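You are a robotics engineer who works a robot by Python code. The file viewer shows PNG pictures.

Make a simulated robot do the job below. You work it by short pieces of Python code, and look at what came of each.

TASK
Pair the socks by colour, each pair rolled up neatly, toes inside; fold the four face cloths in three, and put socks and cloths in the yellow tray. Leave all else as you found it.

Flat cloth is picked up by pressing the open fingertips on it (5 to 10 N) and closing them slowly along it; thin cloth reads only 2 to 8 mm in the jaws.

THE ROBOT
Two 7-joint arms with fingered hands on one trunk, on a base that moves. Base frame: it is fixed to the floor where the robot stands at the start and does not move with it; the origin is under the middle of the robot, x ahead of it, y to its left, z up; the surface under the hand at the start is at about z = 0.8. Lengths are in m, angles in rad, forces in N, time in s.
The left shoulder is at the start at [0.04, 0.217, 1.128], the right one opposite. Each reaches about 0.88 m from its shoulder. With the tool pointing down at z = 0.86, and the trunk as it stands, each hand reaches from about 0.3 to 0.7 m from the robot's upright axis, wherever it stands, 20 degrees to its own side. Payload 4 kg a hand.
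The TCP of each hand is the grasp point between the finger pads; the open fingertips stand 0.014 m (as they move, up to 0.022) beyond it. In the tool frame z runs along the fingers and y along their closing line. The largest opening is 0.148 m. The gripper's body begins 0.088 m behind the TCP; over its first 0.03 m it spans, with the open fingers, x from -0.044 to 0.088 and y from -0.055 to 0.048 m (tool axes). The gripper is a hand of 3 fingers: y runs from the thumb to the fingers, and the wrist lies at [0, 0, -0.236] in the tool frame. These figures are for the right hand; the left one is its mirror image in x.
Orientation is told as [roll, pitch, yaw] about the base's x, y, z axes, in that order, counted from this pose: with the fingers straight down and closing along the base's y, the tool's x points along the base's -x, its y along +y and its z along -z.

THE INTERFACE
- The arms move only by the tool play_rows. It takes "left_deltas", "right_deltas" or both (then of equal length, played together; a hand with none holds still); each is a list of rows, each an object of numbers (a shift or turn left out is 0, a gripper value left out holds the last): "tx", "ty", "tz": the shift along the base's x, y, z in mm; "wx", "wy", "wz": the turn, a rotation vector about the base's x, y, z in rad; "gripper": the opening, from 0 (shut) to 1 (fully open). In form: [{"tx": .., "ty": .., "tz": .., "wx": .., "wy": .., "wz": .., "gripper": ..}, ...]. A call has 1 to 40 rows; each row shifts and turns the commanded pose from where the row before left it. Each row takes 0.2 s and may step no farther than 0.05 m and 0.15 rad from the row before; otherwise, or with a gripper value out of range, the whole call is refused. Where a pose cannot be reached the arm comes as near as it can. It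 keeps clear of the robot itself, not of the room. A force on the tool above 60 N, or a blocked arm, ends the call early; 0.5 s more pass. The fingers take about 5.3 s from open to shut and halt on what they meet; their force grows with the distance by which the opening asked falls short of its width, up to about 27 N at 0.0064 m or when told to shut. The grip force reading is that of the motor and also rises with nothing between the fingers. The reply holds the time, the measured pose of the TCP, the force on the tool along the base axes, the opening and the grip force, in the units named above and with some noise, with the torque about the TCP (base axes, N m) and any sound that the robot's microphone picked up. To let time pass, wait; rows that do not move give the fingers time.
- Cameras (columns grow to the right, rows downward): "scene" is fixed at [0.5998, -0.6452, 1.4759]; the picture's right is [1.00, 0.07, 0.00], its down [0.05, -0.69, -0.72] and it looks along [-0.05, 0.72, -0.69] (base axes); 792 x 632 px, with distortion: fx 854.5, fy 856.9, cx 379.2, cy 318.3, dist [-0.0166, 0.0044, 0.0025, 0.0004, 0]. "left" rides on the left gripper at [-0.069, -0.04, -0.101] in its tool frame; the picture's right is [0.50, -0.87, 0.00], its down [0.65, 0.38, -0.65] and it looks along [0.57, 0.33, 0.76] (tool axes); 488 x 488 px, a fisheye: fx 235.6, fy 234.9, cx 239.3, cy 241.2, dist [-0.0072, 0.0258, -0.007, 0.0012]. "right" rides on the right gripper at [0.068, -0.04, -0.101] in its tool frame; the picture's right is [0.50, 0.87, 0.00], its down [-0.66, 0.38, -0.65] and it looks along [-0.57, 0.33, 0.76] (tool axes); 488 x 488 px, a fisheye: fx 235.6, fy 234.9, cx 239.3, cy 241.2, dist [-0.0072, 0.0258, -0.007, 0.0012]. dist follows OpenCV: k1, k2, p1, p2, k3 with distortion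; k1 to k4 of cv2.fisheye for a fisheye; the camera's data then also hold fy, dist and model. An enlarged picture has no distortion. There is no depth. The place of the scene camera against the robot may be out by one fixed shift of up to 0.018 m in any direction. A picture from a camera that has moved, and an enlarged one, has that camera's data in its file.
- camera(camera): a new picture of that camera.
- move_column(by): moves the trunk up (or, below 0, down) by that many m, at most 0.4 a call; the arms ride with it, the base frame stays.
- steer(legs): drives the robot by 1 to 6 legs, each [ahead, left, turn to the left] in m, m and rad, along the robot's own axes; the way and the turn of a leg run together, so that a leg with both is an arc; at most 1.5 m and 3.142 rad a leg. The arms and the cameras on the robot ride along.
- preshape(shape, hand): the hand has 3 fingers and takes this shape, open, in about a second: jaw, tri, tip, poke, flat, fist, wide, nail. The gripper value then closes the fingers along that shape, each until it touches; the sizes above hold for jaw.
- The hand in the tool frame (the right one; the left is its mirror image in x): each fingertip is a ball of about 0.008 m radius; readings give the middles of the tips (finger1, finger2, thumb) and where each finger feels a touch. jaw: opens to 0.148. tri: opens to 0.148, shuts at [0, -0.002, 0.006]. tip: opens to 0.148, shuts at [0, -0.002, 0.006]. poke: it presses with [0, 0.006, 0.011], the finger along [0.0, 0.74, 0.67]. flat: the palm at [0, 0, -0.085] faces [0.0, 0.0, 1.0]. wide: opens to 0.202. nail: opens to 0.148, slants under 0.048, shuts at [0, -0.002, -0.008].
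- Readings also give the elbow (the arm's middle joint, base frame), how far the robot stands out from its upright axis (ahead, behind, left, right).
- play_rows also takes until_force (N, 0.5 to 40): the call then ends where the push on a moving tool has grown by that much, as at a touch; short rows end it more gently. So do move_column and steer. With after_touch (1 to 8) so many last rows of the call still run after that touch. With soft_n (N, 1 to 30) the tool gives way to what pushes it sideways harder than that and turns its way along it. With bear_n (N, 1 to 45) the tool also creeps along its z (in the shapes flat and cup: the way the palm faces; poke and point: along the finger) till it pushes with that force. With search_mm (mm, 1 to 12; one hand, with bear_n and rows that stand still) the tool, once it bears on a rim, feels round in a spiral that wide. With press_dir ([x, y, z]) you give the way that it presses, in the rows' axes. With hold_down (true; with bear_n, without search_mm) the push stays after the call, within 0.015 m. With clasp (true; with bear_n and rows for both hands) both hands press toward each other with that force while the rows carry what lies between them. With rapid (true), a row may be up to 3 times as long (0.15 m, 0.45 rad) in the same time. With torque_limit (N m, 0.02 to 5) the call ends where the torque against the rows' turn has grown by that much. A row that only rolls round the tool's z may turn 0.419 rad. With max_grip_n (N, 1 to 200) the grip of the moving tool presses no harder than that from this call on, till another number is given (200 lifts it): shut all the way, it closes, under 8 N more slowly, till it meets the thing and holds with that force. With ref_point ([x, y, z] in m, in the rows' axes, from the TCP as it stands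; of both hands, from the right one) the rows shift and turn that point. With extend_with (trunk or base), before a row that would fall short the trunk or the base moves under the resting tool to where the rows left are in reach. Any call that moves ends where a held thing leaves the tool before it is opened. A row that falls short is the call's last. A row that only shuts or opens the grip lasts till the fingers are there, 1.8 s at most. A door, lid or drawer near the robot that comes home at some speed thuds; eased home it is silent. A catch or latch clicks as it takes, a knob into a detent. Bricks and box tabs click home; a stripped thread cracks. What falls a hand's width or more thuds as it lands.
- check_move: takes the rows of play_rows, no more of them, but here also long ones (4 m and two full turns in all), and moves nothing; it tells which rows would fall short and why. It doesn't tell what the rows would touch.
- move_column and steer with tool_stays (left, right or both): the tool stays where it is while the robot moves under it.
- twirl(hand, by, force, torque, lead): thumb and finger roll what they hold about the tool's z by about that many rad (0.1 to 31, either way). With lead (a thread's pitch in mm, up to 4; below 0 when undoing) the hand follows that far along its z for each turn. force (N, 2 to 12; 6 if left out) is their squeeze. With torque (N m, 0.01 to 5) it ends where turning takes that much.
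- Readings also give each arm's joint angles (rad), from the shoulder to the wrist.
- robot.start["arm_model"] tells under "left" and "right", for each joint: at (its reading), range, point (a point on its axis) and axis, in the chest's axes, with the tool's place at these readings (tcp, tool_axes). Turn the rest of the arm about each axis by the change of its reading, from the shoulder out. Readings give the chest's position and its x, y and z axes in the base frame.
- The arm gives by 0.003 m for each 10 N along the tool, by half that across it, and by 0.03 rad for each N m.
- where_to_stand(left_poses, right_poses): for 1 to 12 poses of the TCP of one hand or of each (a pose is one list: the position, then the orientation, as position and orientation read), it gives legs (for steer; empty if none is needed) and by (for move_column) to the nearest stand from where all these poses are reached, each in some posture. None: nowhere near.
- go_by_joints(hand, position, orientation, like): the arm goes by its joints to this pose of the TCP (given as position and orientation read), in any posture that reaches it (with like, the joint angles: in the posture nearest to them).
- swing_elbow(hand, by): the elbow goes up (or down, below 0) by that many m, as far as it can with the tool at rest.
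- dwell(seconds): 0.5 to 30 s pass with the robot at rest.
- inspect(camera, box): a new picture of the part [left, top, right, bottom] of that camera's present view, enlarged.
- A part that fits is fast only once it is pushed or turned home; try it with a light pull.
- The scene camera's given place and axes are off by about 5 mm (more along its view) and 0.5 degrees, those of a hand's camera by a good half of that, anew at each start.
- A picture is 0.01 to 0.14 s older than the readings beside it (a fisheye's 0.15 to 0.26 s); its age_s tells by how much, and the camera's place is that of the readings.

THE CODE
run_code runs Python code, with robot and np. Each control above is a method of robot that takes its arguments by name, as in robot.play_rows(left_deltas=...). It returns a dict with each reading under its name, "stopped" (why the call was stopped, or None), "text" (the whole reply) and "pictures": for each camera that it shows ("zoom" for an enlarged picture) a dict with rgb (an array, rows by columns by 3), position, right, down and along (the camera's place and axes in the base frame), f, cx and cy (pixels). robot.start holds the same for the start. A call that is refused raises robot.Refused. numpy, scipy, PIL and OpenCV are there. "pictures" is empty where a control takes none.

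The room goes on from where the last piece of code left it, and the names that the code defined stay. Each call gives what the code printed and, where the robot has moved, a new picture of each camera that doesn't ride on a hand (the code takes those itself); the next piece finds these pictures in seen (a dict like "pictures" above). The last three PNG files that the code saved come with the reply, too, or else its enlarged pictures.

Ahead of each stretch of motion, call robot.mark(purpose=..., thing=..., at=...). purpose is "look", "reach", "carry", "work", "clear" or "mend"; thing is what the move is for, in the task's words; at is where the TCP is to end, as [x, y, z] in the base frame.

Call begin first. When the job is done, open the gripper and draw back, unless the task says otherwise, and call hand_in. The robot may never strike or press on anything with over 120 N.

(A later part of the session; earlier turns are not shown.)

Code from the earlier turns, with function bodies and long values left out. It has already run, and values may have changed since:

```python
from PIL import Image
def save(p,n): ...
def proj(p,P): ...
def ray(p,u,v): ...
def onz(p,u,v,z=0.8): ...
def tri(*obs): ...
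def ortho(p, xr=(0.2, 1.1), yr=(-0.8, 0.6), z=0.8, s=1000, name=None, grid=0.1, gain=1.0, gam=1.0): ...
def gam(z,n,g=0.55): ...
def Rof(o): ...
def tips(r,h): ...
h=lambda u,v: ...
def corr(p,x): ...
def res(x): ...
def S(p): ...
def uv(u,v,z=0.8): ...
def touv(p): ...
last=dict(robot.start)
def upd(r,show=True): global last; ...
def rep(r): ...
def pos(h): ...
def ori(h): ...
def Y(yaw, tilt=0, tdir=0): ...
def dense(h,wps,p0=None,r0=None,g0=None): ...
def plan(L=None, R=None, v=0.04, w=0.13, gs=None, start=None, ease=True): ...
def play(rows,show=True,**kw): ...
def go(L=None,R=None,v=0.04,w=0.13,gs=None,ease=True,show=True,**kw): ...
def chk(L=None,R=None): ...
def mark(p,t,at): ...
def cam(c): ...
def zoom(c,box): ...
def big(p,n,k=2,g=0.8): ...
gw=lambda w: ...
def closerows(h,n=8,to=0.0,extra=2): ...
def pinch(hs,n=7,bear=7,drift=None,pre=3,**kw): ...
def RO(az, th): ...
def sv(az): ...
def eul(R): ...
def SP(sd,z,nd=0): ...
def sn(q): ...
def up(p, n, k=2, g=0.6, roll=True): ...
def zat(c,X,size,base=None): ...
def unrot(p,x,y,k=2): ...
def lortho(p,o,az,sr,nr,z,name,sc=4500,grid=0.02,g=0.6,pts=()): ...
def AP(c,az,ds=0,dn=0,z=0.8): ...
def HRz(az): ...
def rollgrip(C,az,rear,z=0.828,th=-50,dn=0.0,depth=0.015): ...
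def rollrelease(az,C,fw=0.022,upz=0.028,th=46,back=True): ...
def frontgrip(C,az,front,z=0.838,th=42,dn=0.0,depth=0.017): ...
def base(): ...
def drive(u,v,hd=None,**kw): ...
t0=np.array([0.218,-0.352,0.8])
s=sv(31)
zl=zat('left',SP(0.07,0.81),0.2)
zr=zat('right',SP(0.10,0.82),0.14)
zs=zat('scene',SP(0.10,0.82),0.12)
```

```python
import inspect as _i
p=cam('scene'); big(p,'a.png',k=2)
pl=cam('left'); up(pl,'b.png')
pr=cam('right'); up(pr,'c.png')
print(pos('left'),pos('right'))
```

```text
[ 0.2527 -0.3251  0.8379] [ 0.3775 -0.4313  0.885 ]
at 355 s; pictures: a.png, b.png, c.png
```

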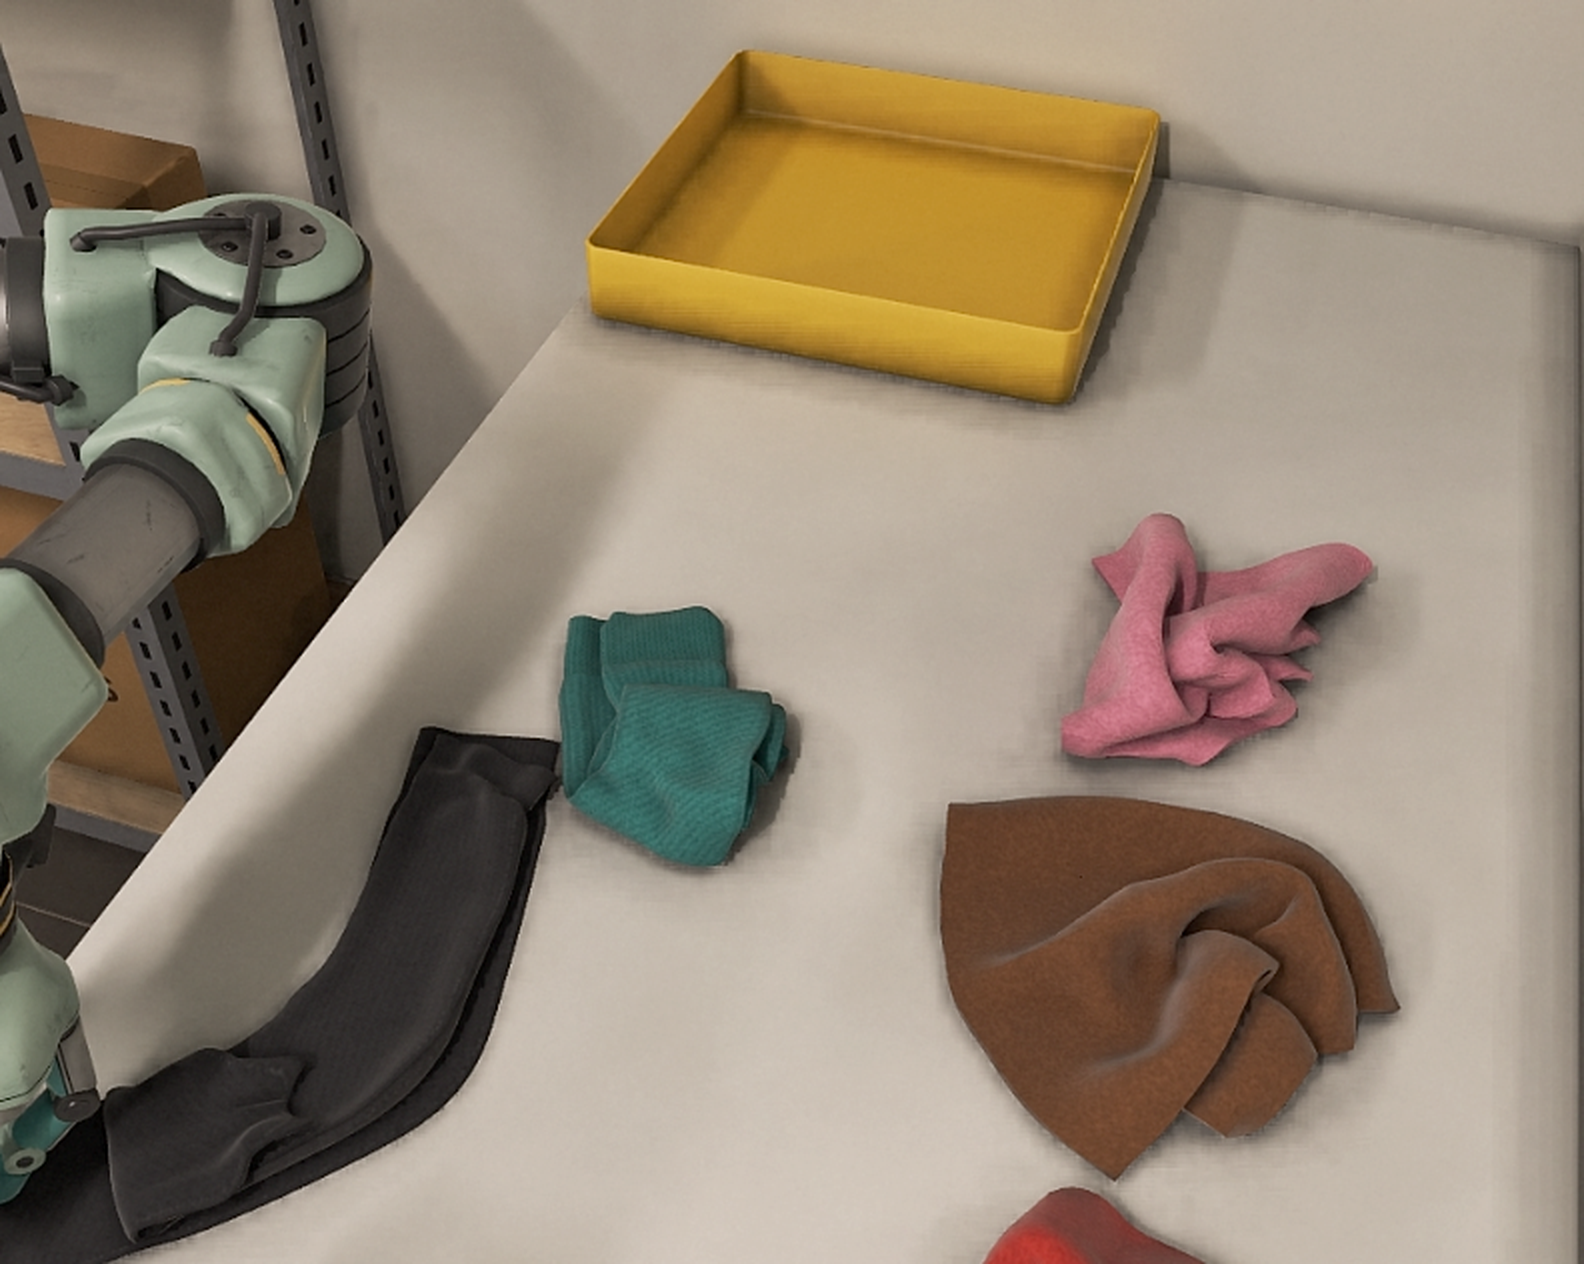

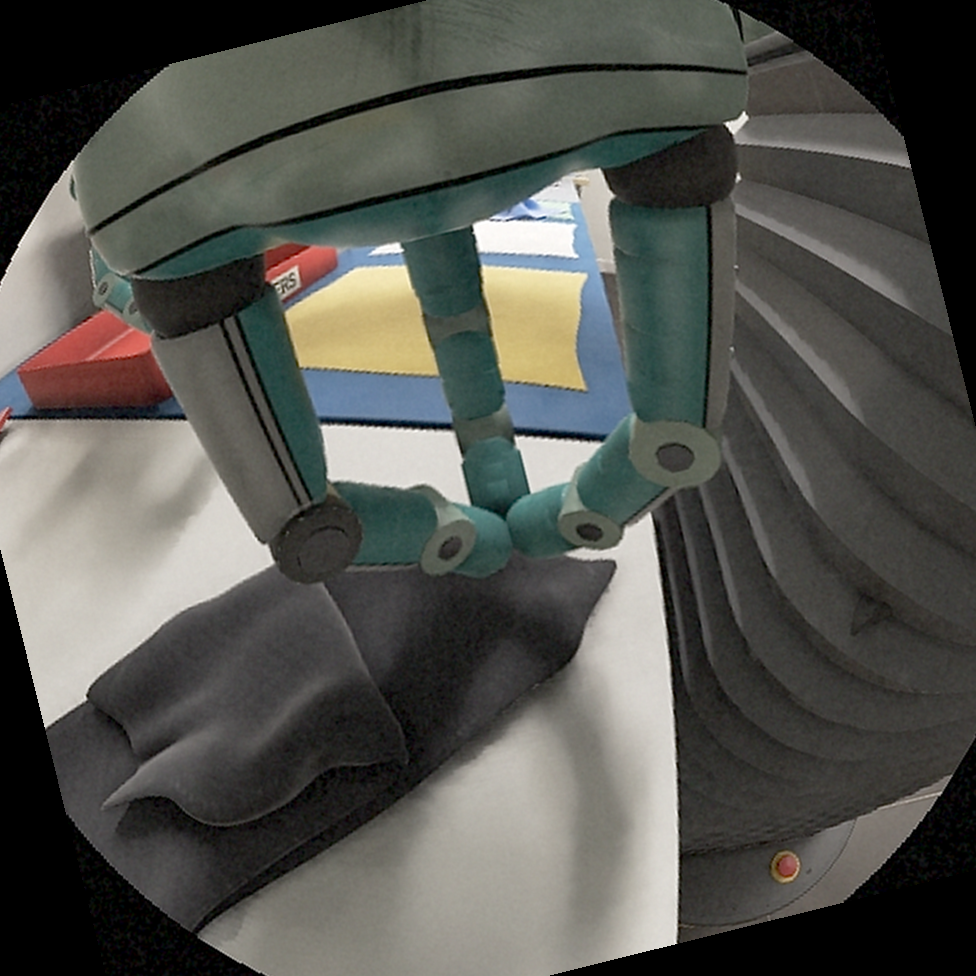

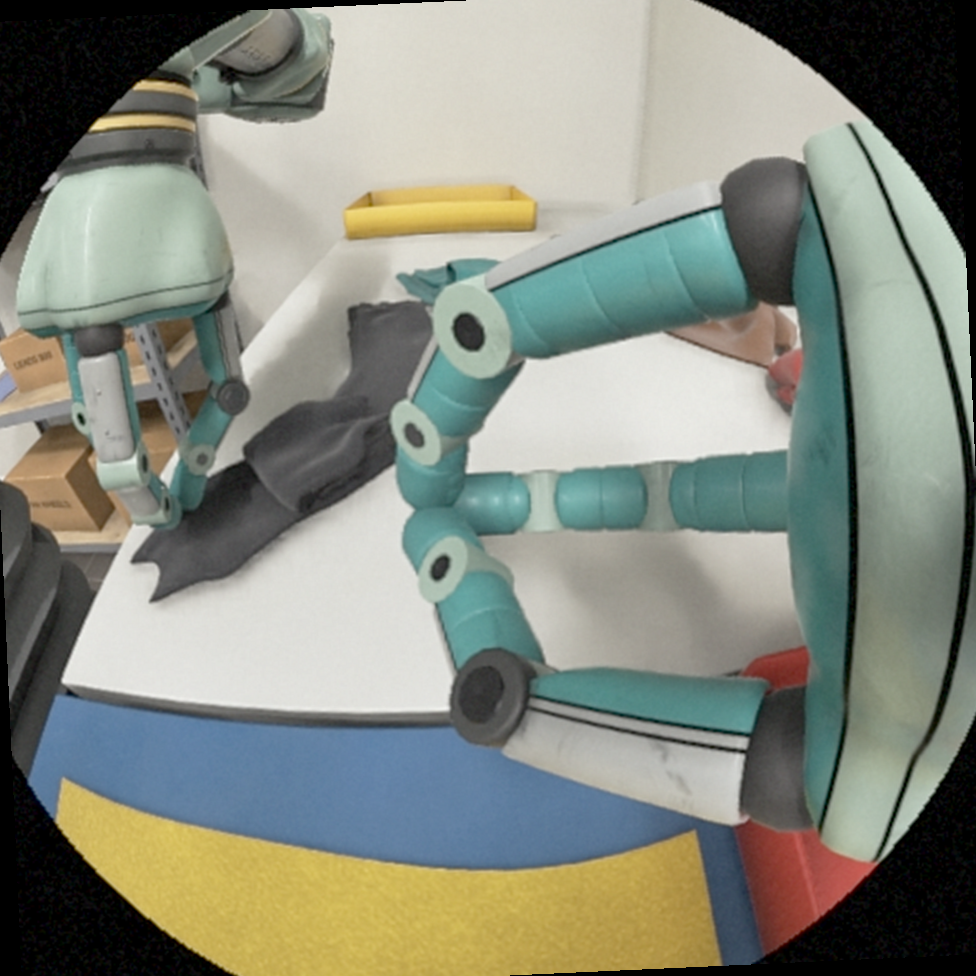

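```python
zr=zat('right',SP(0.05,0.805),0.2)
zl=zat('left',SP(0.05,0.805),0.2)
a=lortho(zr,t0,31,(-0.04,0.2),(-0.07,0.07),0.805,None,sc=4000,pts=[np.array(t) for t in tips(last,'left')] if 0 else ())
b=lortho(zl,t0,31,(-0.04,0.2),(-0.07,0.07),0.805,None,sc=4000)
Image.fromarray(np.vstack([a,b])).save('a.png')
up(zr,'b.png',g=0.4)
print(last['text'])
```

```text
time_s: 355.3
left_position: [0.2527, -0.3251, 0.8379]
left_orientation: [0.227, 0.004, 2.117]
left_force: [0.1, -0.9, -0.6]
left_moment: [0.13, 0.01, -0.05]
left_grip_width: 0.0018
left_gripper_force: 0.0
left_shape: jaw
left_fingertips: [[-0.0077, 0.0049, 0.0054], [0.0071, 0.004, 0.0063], [-0.0001, -0.0095, 0.0059]]
left_joint angles: [1.319, 0.714, -1.482, 2.286, -2.164, 1.778, 1.806]
left_elbow: [0.331, -0.02, 1.058]
right_position: [0.3775, -0.4313, 0.885]
right_orientation: [0.67, 0.824, -0.202]
right_force: [-1.4, -1.6, -3.8]
right_moment: [0.56, 0.09, -0.3]
right_grip_width: 0.0
right_gripper_force: 2.6
right_shape: jaw
right_fingertips: [[0.0079, 0.0029, 0.0054], [-0.0061, 0.003, 0.0061], [-0.0001, -0.0084, 0.0055]]
right_joint angles: [1.171, 0.152, -1.054, 0.963, -1.888, 2.157, 1.892]
right_elbow: [0.211, -0.691, 1.0]
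left joints allow a turn about the tool's z of: [5.061, -1.745]
trunk travel left (down, up): [-0.299, 0.207]
robot x, y, heading: [-0.0927, -0.3604, -0.261]
stands out: [0.68, 0.28, 0.5, 0.33]
chest position: [-0.09, -0.3564, 1.1275]
chest axes: [[0.9673, -0.2537, -0.0049], [0.2537, 0.9673, -0.0008], [0.005, -0.0005, 1.0]]
stopped in row 4 (left hand): the held thing left the tool; the commanded pose is now the measured one
at 355 s; pictures: a.png, b.png
```

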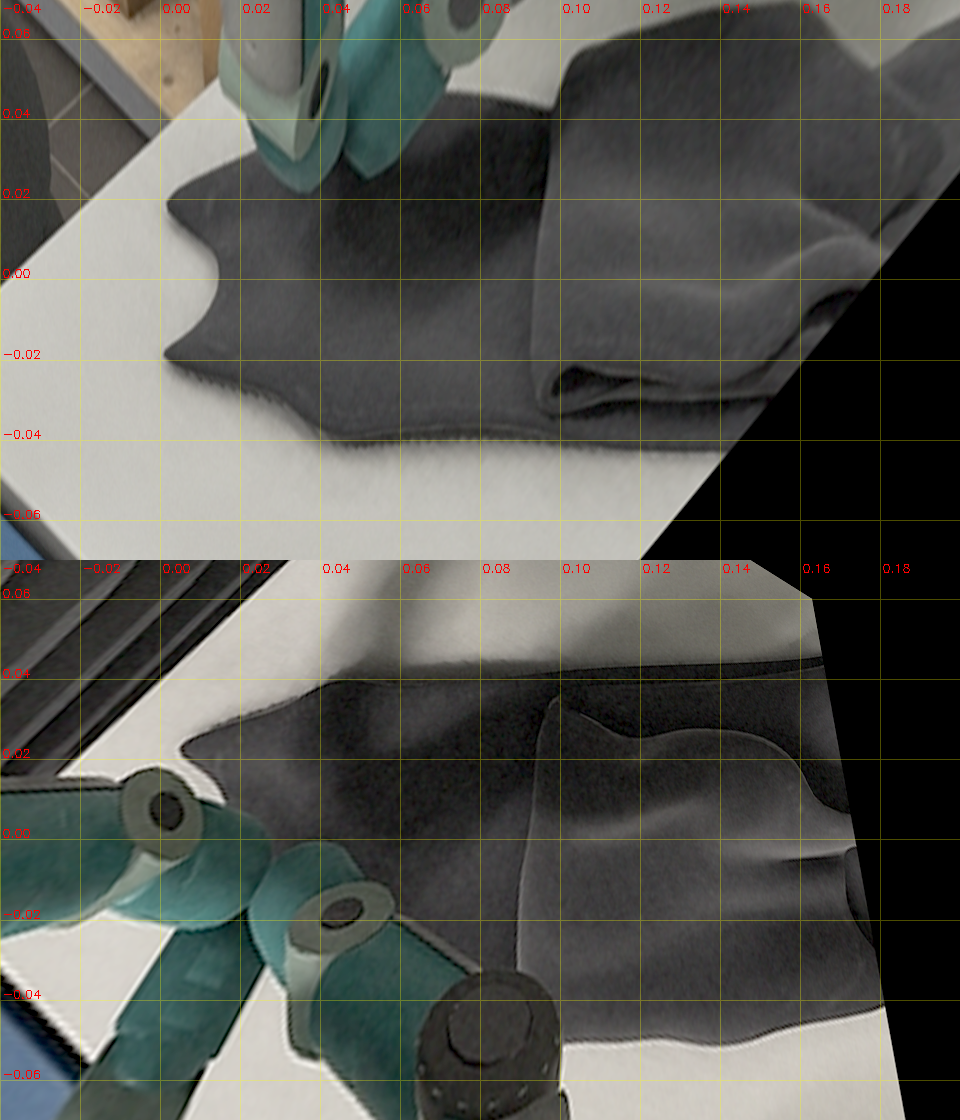

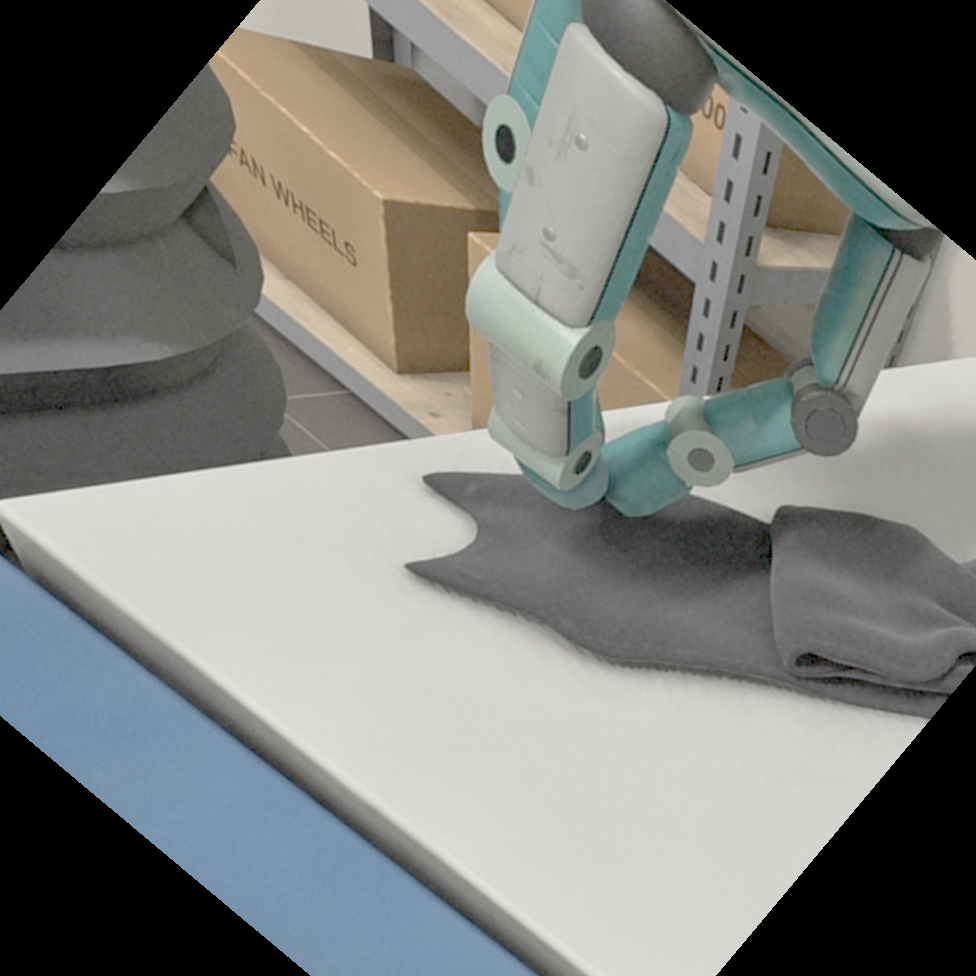

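```python
mark('mend','black socks',SP(0.043,0.815,0.001))
go(L=[(SP(0.043,0.832,0.001),RO(31,0),gw(0.036)),(SP(0.043,0.822,0.001),RO(31,0))],v=0.01,gs=0.06)
r=play({'left_deltas':[dict(tz=-3)]*5},until_force=4)
print(sn(pos('left')))
r=pinch(['left'])
print(sn(pos('left')), last['left_grip_width'], last['left_fingertips'])
up(zat('right',SP(0.05,0.815),0.16),'a.png',g=0.4)
up(zat('left',SP(0.05,0.815),0.16),'b.png',g=0.4)
```

```text
t=357.2 stop=None
 l p=[0.2541, -0.3292, 0.822] o=[0.0, 0.0, 2.11] F=[0.8, -0.1, 0.5] w=0.0363 gf=0.1
 r p=[0.3773, -0.4312, 0.8851] o=[0.67, 0.82, -0.2] F=[-1.6, -1.7, -3.4] w=0.0000 gf=2.9 | left joints allow a turn about the tool's z of: [5.585, -1.396]
t=358.6 stop=stopped in row 4 (left hand): the force on the tool changed by as much as was asked; the commanded pose now lies on the row's line, as far along as the tool got
 l p=[0.2543, -0.329, 0.8166] o=[0.0, 0.0, 2.11] F=[1.0, -0.8, 2.0] w=0.0365 gf=0.0
 r p=[0.3772, -0.4313, 0.8851] o=[0.67, 0.82, -0.2] F=[-1.9, -2.0, -3.8] w=0.0000 gf=3.2 | left joints allow a turn about the tool's z of: [5.585, -1.396] ; stopped in row 4 (left hand): the force on the tool changed by as much as was asked; the commanded pose now lies on the row's line, as far along as the tool got
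[0.043  0.001  0.8166]
t=363.1 stop=None
 l p=[0.2546, -0.3294, 0.8128] o=[0.0, 0.0, 2.11] F=[2.3, 0.3, 7.0] w=0.0176 gf=27.0
 r p=[0.3772, -0.4312, 0.8852] o=[0.67, 0.82, -0.2] F=[-1.5, -1.9, -3.4] w=0.0000 gf=2.9 | left joints allow a turn about the tool's z of: [5.585, -1.396]
[4.300e-02 5.000e-04 8.128e-01] 0.0176 [[-0.0073, 0.0032, 0.0024], [0.0071, 0.0041, 0.0026], [-0.0002, -0.0098, 0.0029]]
at 363 s; pictures: scene, a.png, b.png
```

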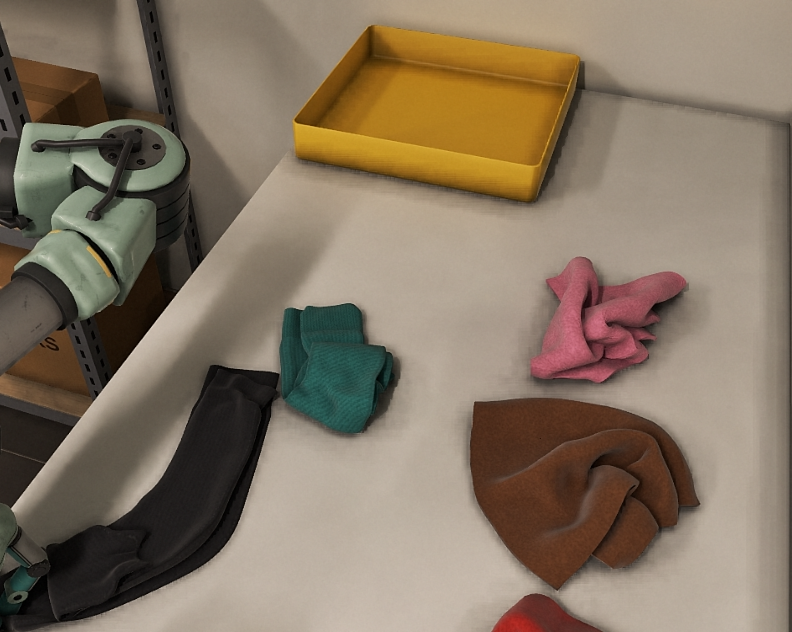

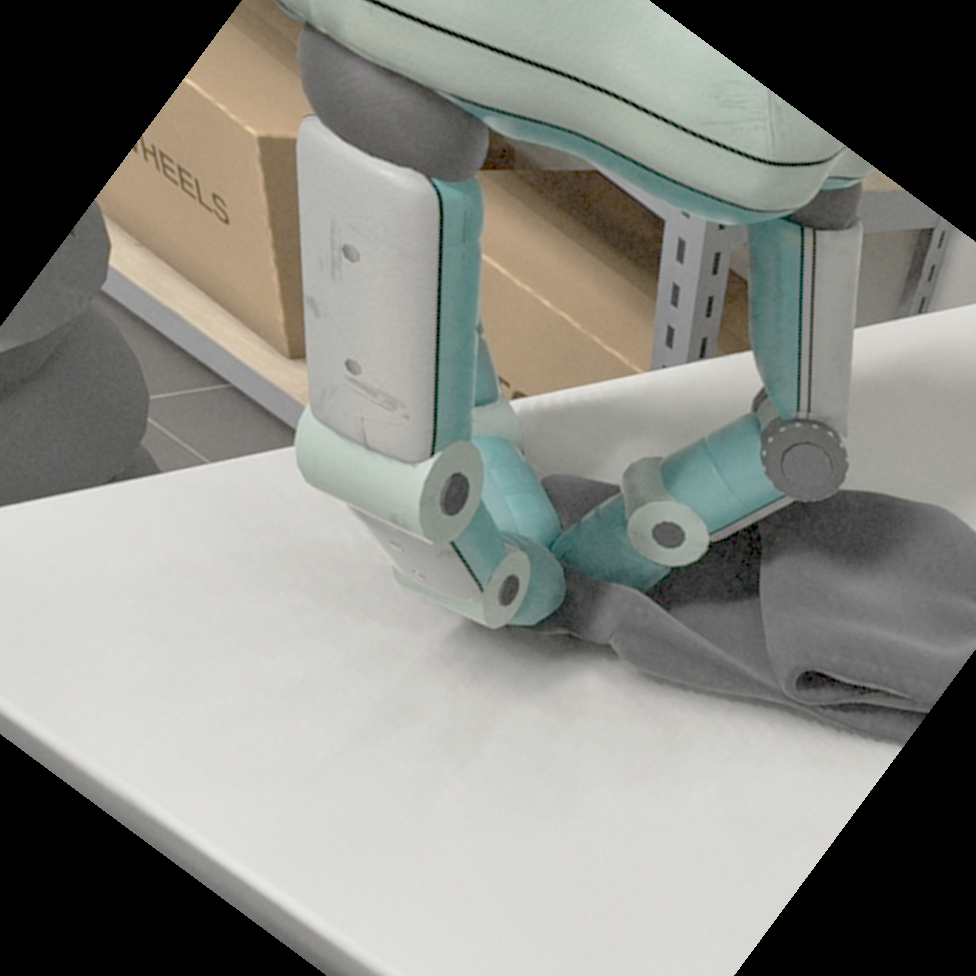

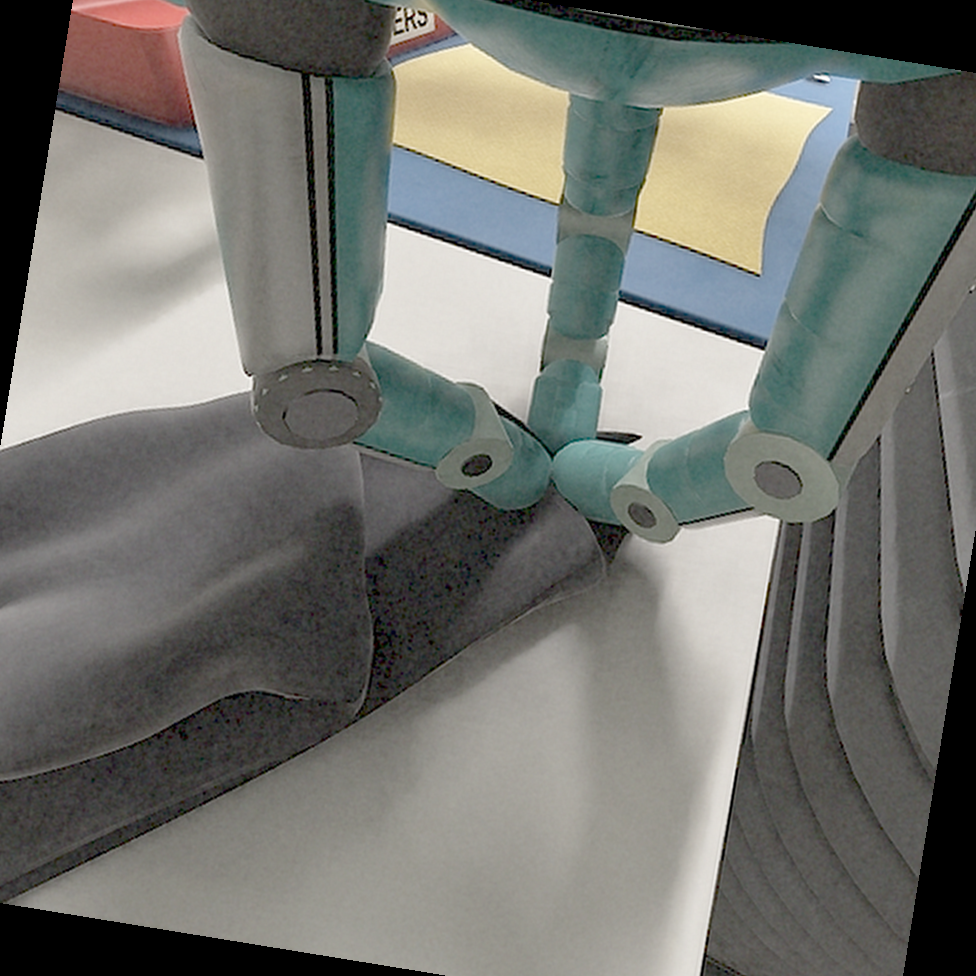

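```python
mark('work','black socks',SP(0.125,0.832,0.003))
r=go(L=[(SP(0.048,0.832,0.001),RO(31,8)),(SP(0.066,0.852,0.002),RO(31,24)),(SP(0.095,0.858,0.003),RO(31,42)),(SP(0.118,0.846,0.004),RO(31,54)),(SP(0.126,0.834,0.004),RO(31,57))],v=0.012)
up(zat('right',SP(0.1,0.825),0.18),'a.png',g=0.4)
up(zat('left',SP(0.1,0.825),0.16),'b.png',g=0.4)
```

```text
t=366.0 stop=None
 l p=[0.3237, -0.2826, 0.8315] o=[0.99, 0.0, 2.11] F=[1.0, -0.6, -0.5] w=0.0167 gf=26.7
 r p=[0.3773, -0.431, 0.8851] o=[0.67, 0.82, -0.2] F=[-1.6, -2.4, -3.3] w=0.0000 gf=2.3 | left joints allow a turn about the tool's z of: [3.665, -2.269]
at 366 s; pictures: scene, a.png, b.png
```

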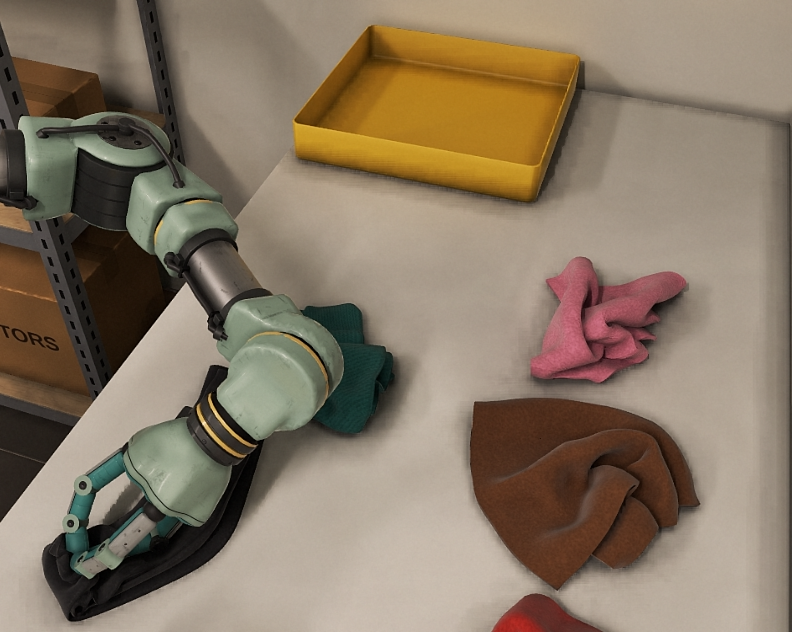

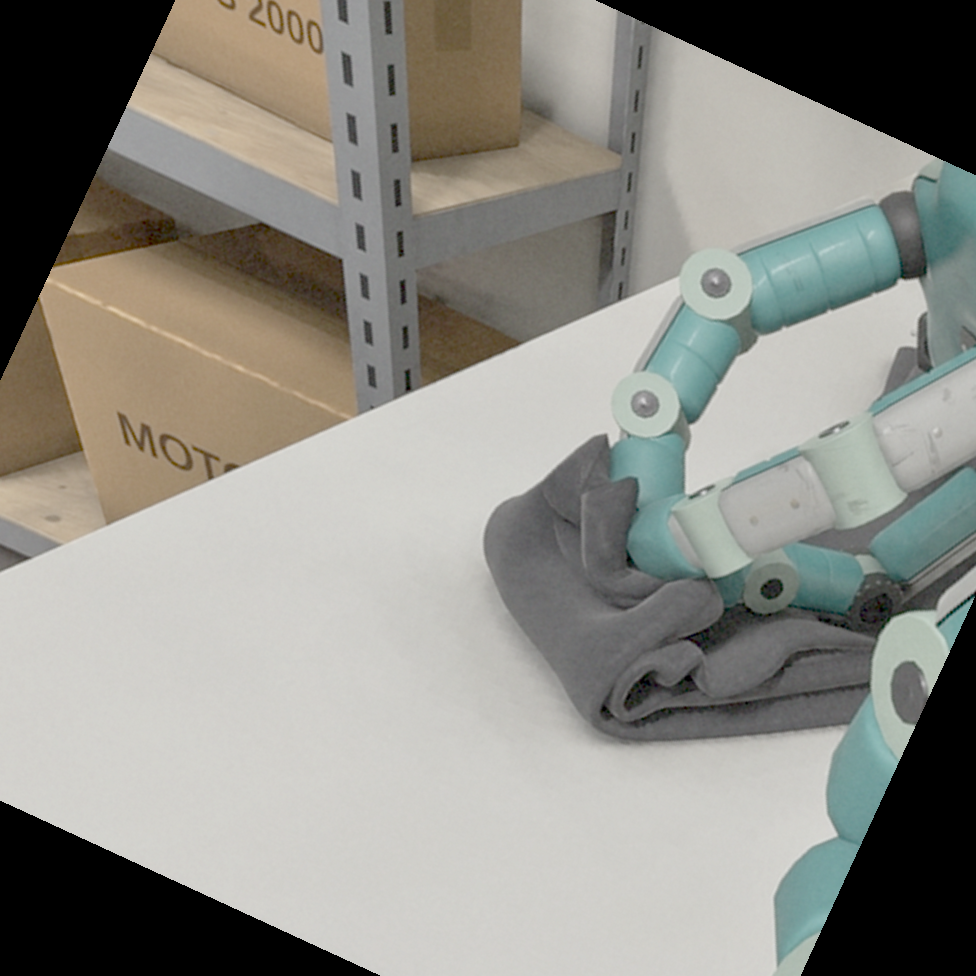

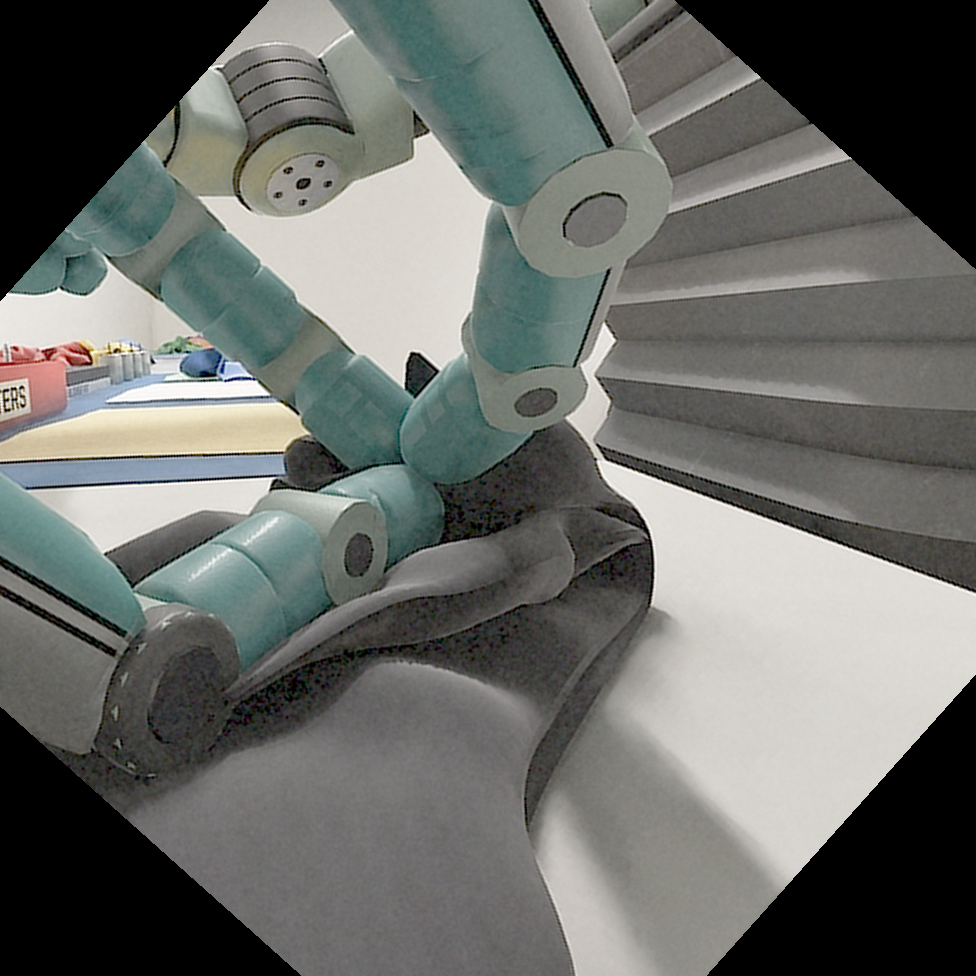

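```python
zs=zat('scene',SP(0.13,0.82),0.2)
zr=zat('right',SP(0.12,0.82),0.2)
a=lortho(zs,t0,31,(0.04,0.26),(-0.07,0.07),0.815,None,sc=4000)
b=lortho(zr,t0,31,(0.04,0.26),(-0.07,0.07),0.815,None,sc=4000)
Image.fromarray(np.vstack([a,b])).save('a.png')
big(zs,'b.png',k=1,g=0.5)
```

```text
at 366 s; pictures: a.png, b.png
```

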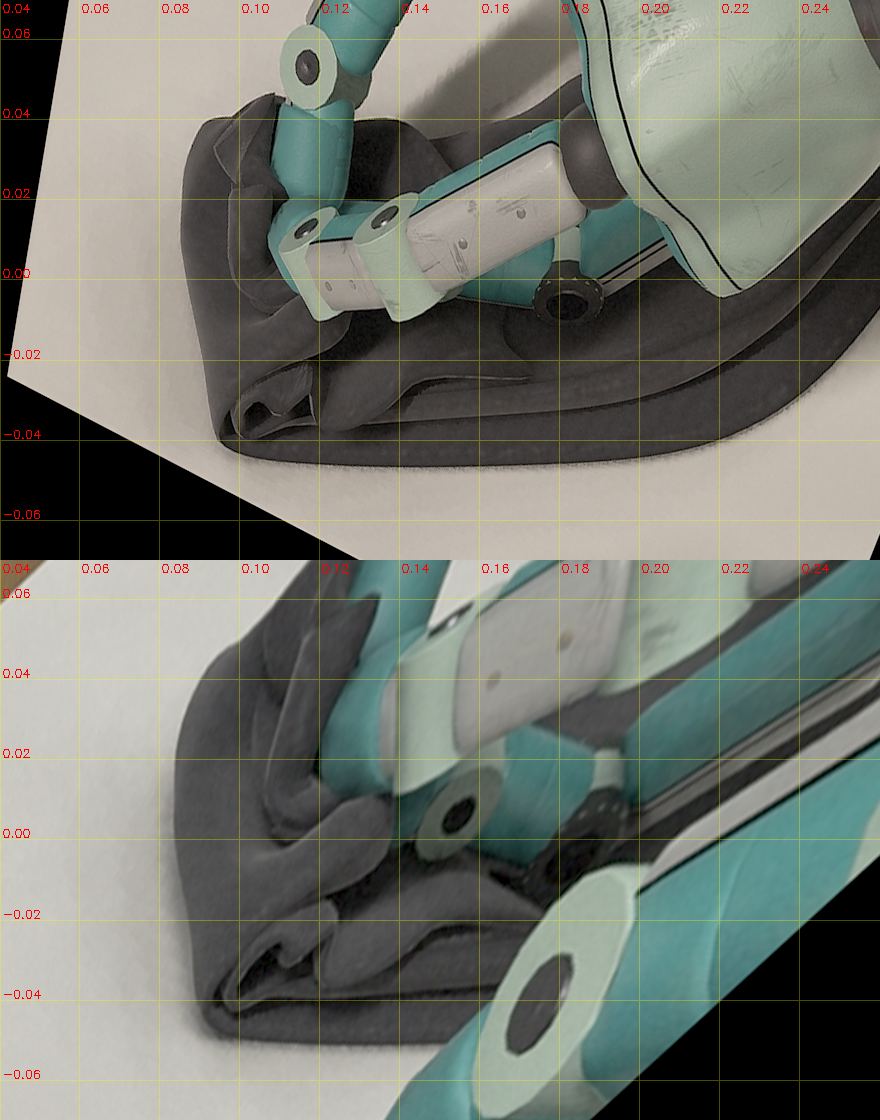

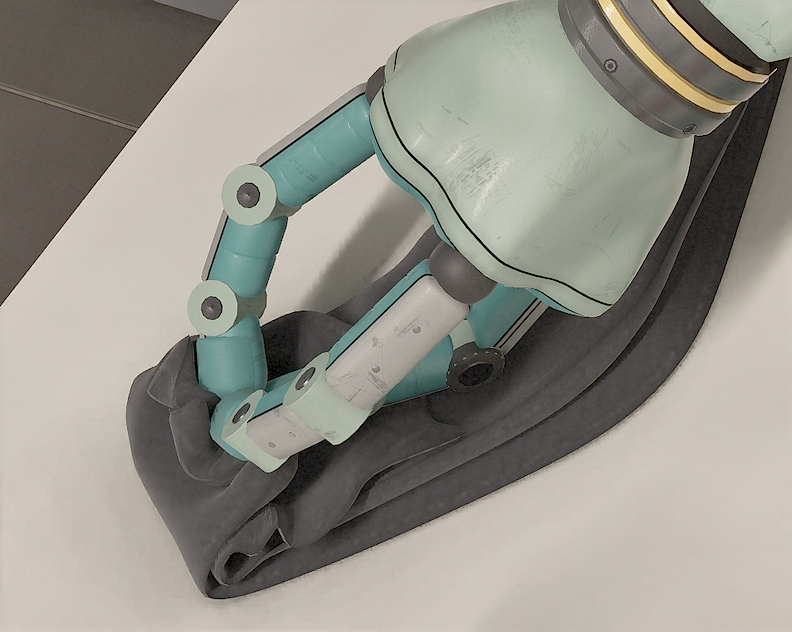

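```python
mark('work','black socks',SP(0.104,0.829,-0.028))
r=go(R=[(SP(0.10,0.856,-0.06),HRz(31)),(SP(0.103,0.842,-0.034),HRz(31)),(SP(0.104,0.829,-0.028),HRz(31))],v=0.02)
up(zat('right',SP(0.1,0.825),0.16),'a.png',g=0.4)
big(zat('scene',SP(0.11,0.82),0.18),'b.png',k=1,g=0.5)
```

```text
t=368.5 stop=None
 l p=[0.3237, -0.2828, 0.8314] o=[0.99, 0.0, 2.11] F=[1.1, -0.9, -0.2] w=0.0167 gf=27.0
 r p=[0.3213, -0.3225, 0.8295] o=[0.67, 0.82, -0.2] F=[-1.5, -2.1, -3.1] w=0.0000 gf=27.3 | right joints allow a turn about the tool's z of: [0.873, -5.236]
at 372 s; pictures: scene, a.png, b.png
```

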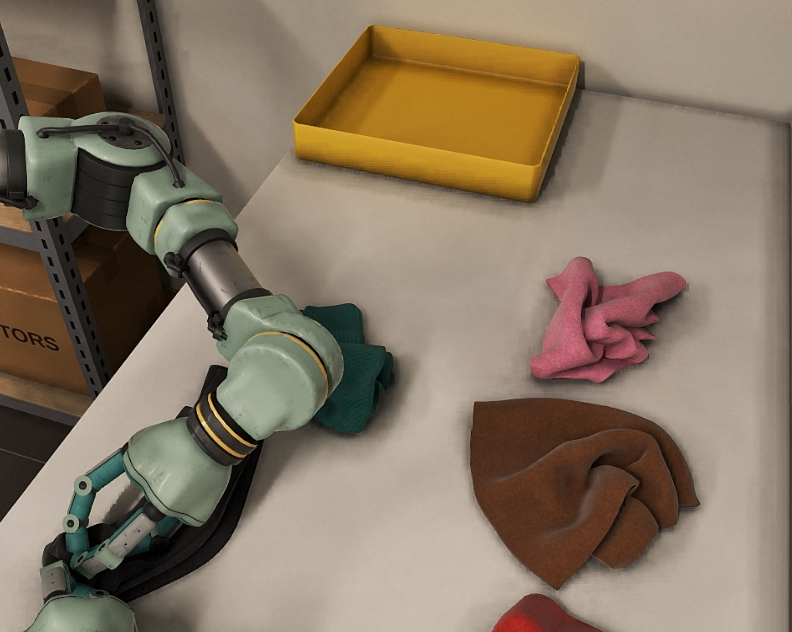

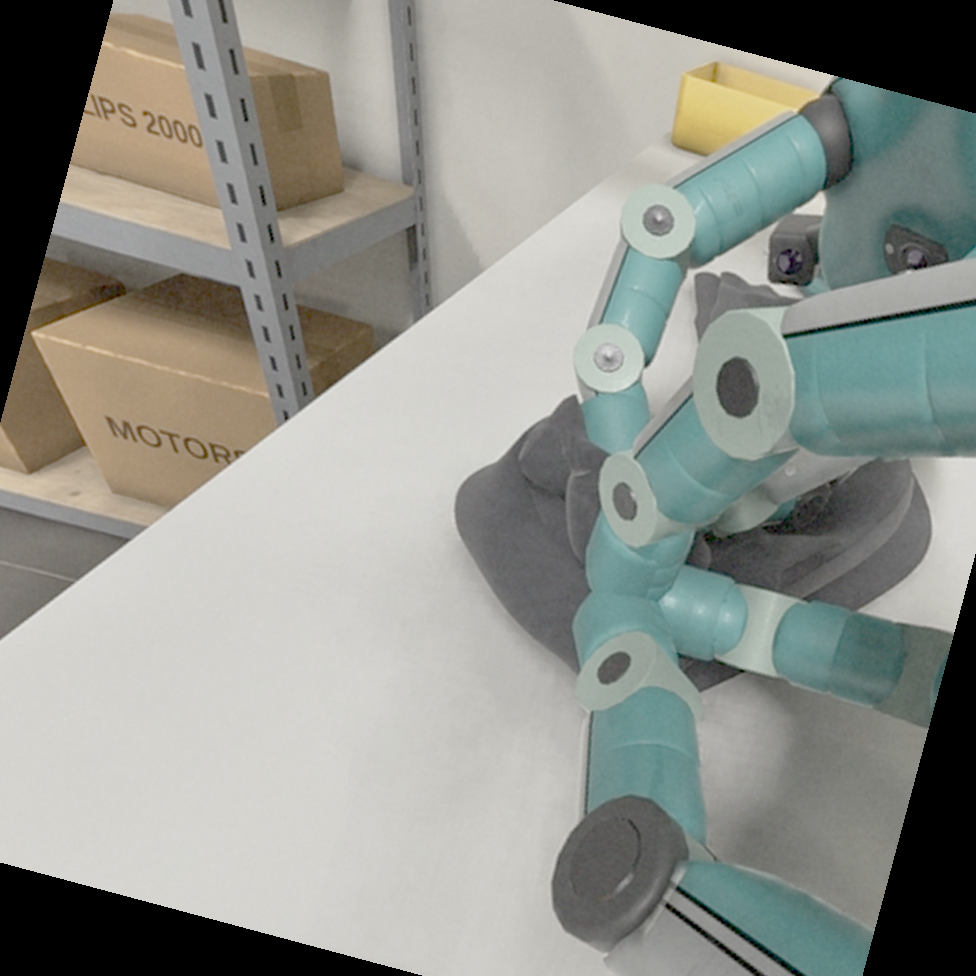

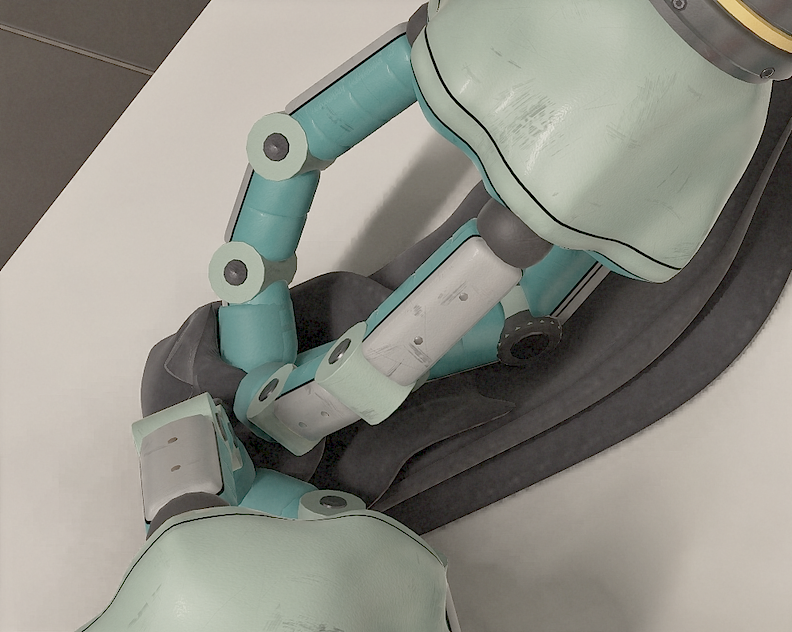

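```python
C=SP(0.105,0.8,0.004)
rollrelease(31,C)
zs=zat('scene',SP(0.12,0.82),0.2)
zl=zat('left',SP(0.11,0.82),0.16)
up(zat('right',SP(0.1,0.825),0.16),'a.png',g=0.4)
up(zl,'b.png',g=0.4)
lortho(zl,t0,31,(0.04,0.24),(-0.07,0.07),0.82,'c.png',sc=4500,g=0.45)
```

```text
t=376.1 stop=None
 l p=[0.2841, -0.3072, 0.9005] o=[-0.39, 0.0, 2.12] F=[0.2, 0.3, -1.3] w=0.0392 gf=0.1
 r p=[0.3209, -0.3227, 0.8288] o=[0.67, 0.82, -0.2] F=[-1.5, -1.9, -3.4] w=0.0000 gf=27.8 | left joints allow a turn about the tool's z of: [5.76, -1.222]
at 376 s; pictures: scene, a.png, b.png, c.png
```

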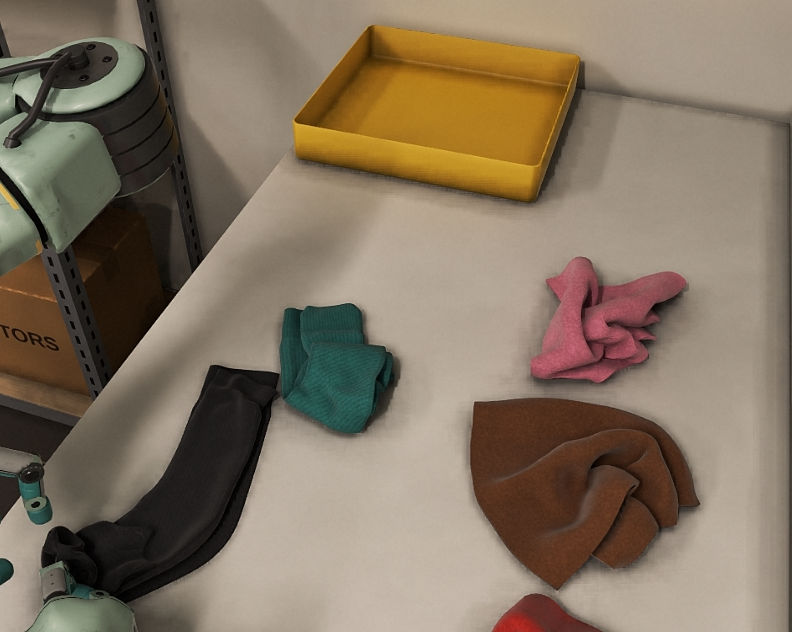

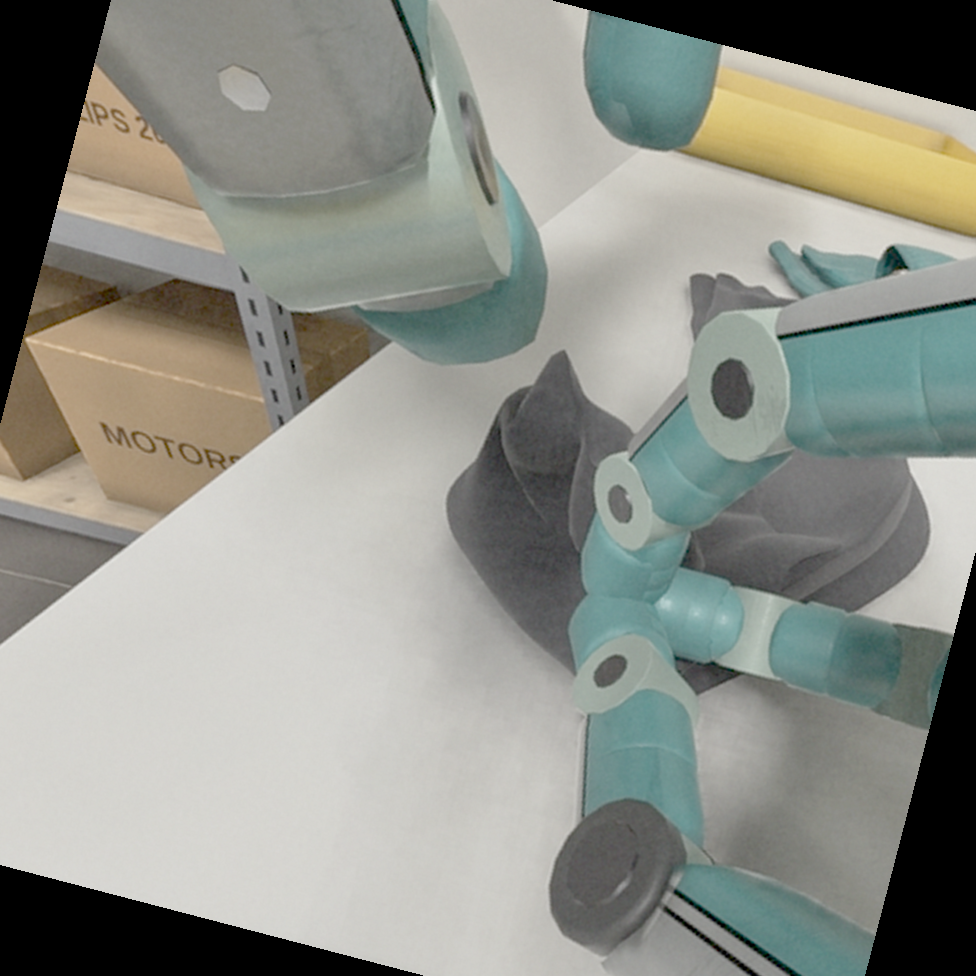

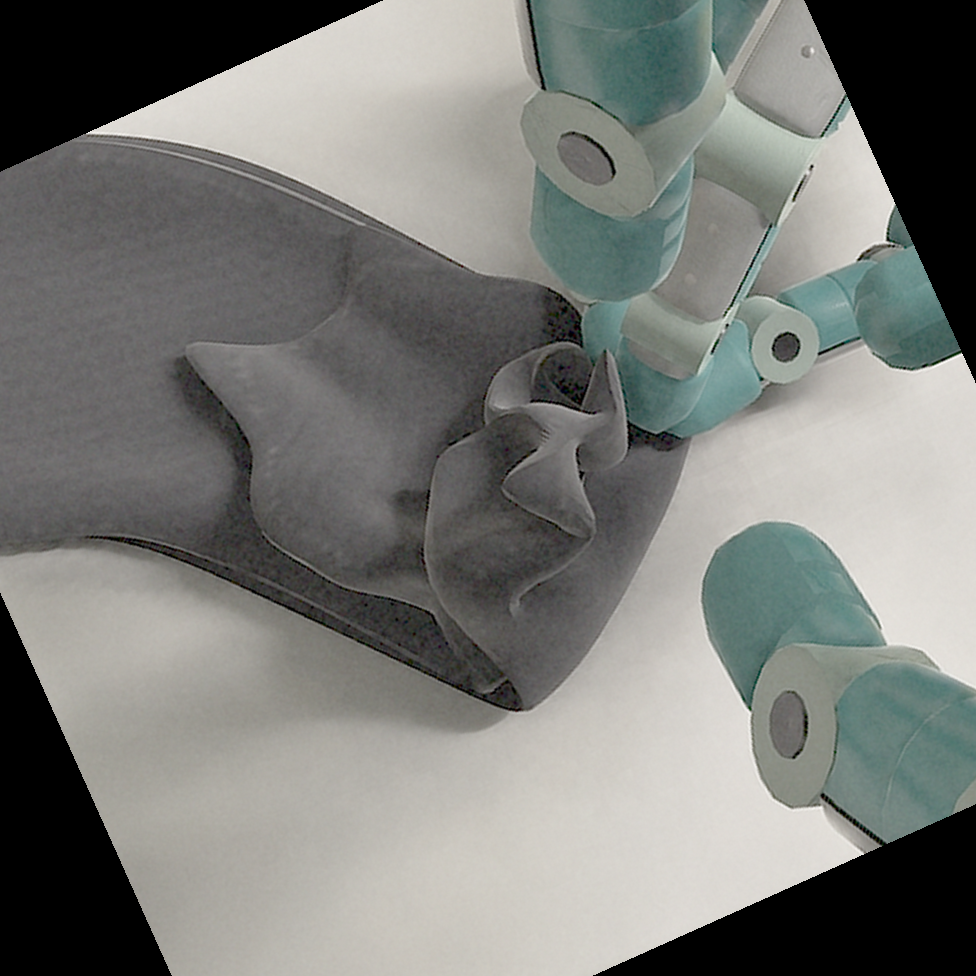

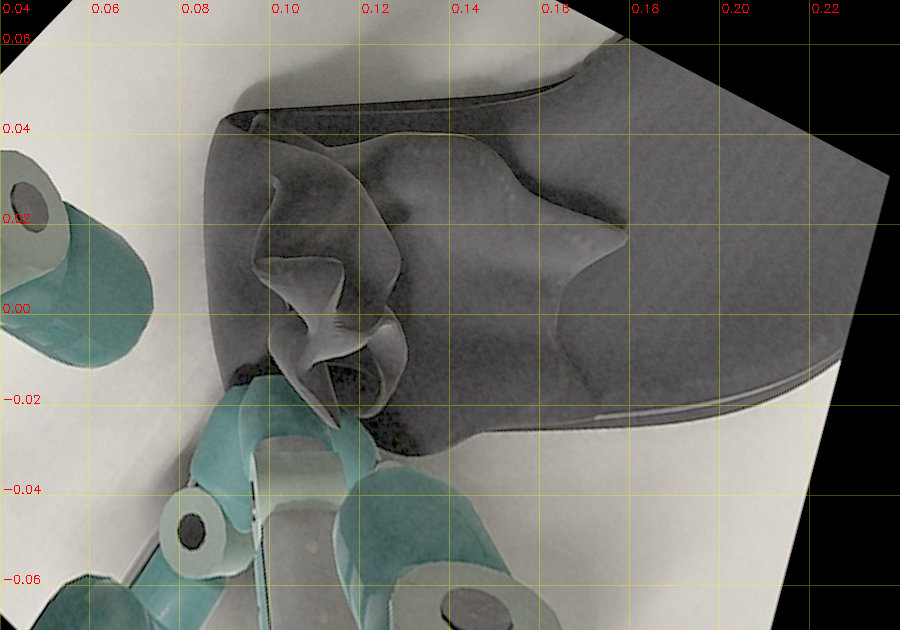

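```python
C=SP(0.105,0.8,0.012)
mark('reach','black socks',AP(C,31,-0.002,0,0.822))
go(L=[(SP(0.070,0.85,0.016),RO(31,-37),gw(0.038)),(SP(0.084,0.8265,0.013),RO(31,-41))],v=0.014,show=False)
print(sn(pos('left')),last['left_force'])
go(L=[(SP(0.102,0.822,0.011),None,0.0)],v=0.003,gs=0.045,ease=False)
up(zat('right',SP(0.1,0.825),0.16),'a.png',g=0.4)
up(zat('left',SP(0.1,0.82),0.14),'b.png',g=0.4)
```

```text
[0.0839 0.0124 0.8258] [-0.2, 0.1, -1.5]
t=380.2 stop=None
 l p=[0.2994, -0.2899, 0.8227] o=[-0.71, -0.0, 2.11] F=[-1.0, 0.2, -1.5] w=0.0157 gf=26.7
 r p=[0.3209, -0.323, 0.8289] o=[0.67, 0.82, -0.2] F=[-1.1, -1.8, -2.9] w=0.0000 gf=26.3 | left joints allow a turn about the tool's z of: [5.934, -0.698]
at 380 s; pictures: scene, a.png, b.png
```

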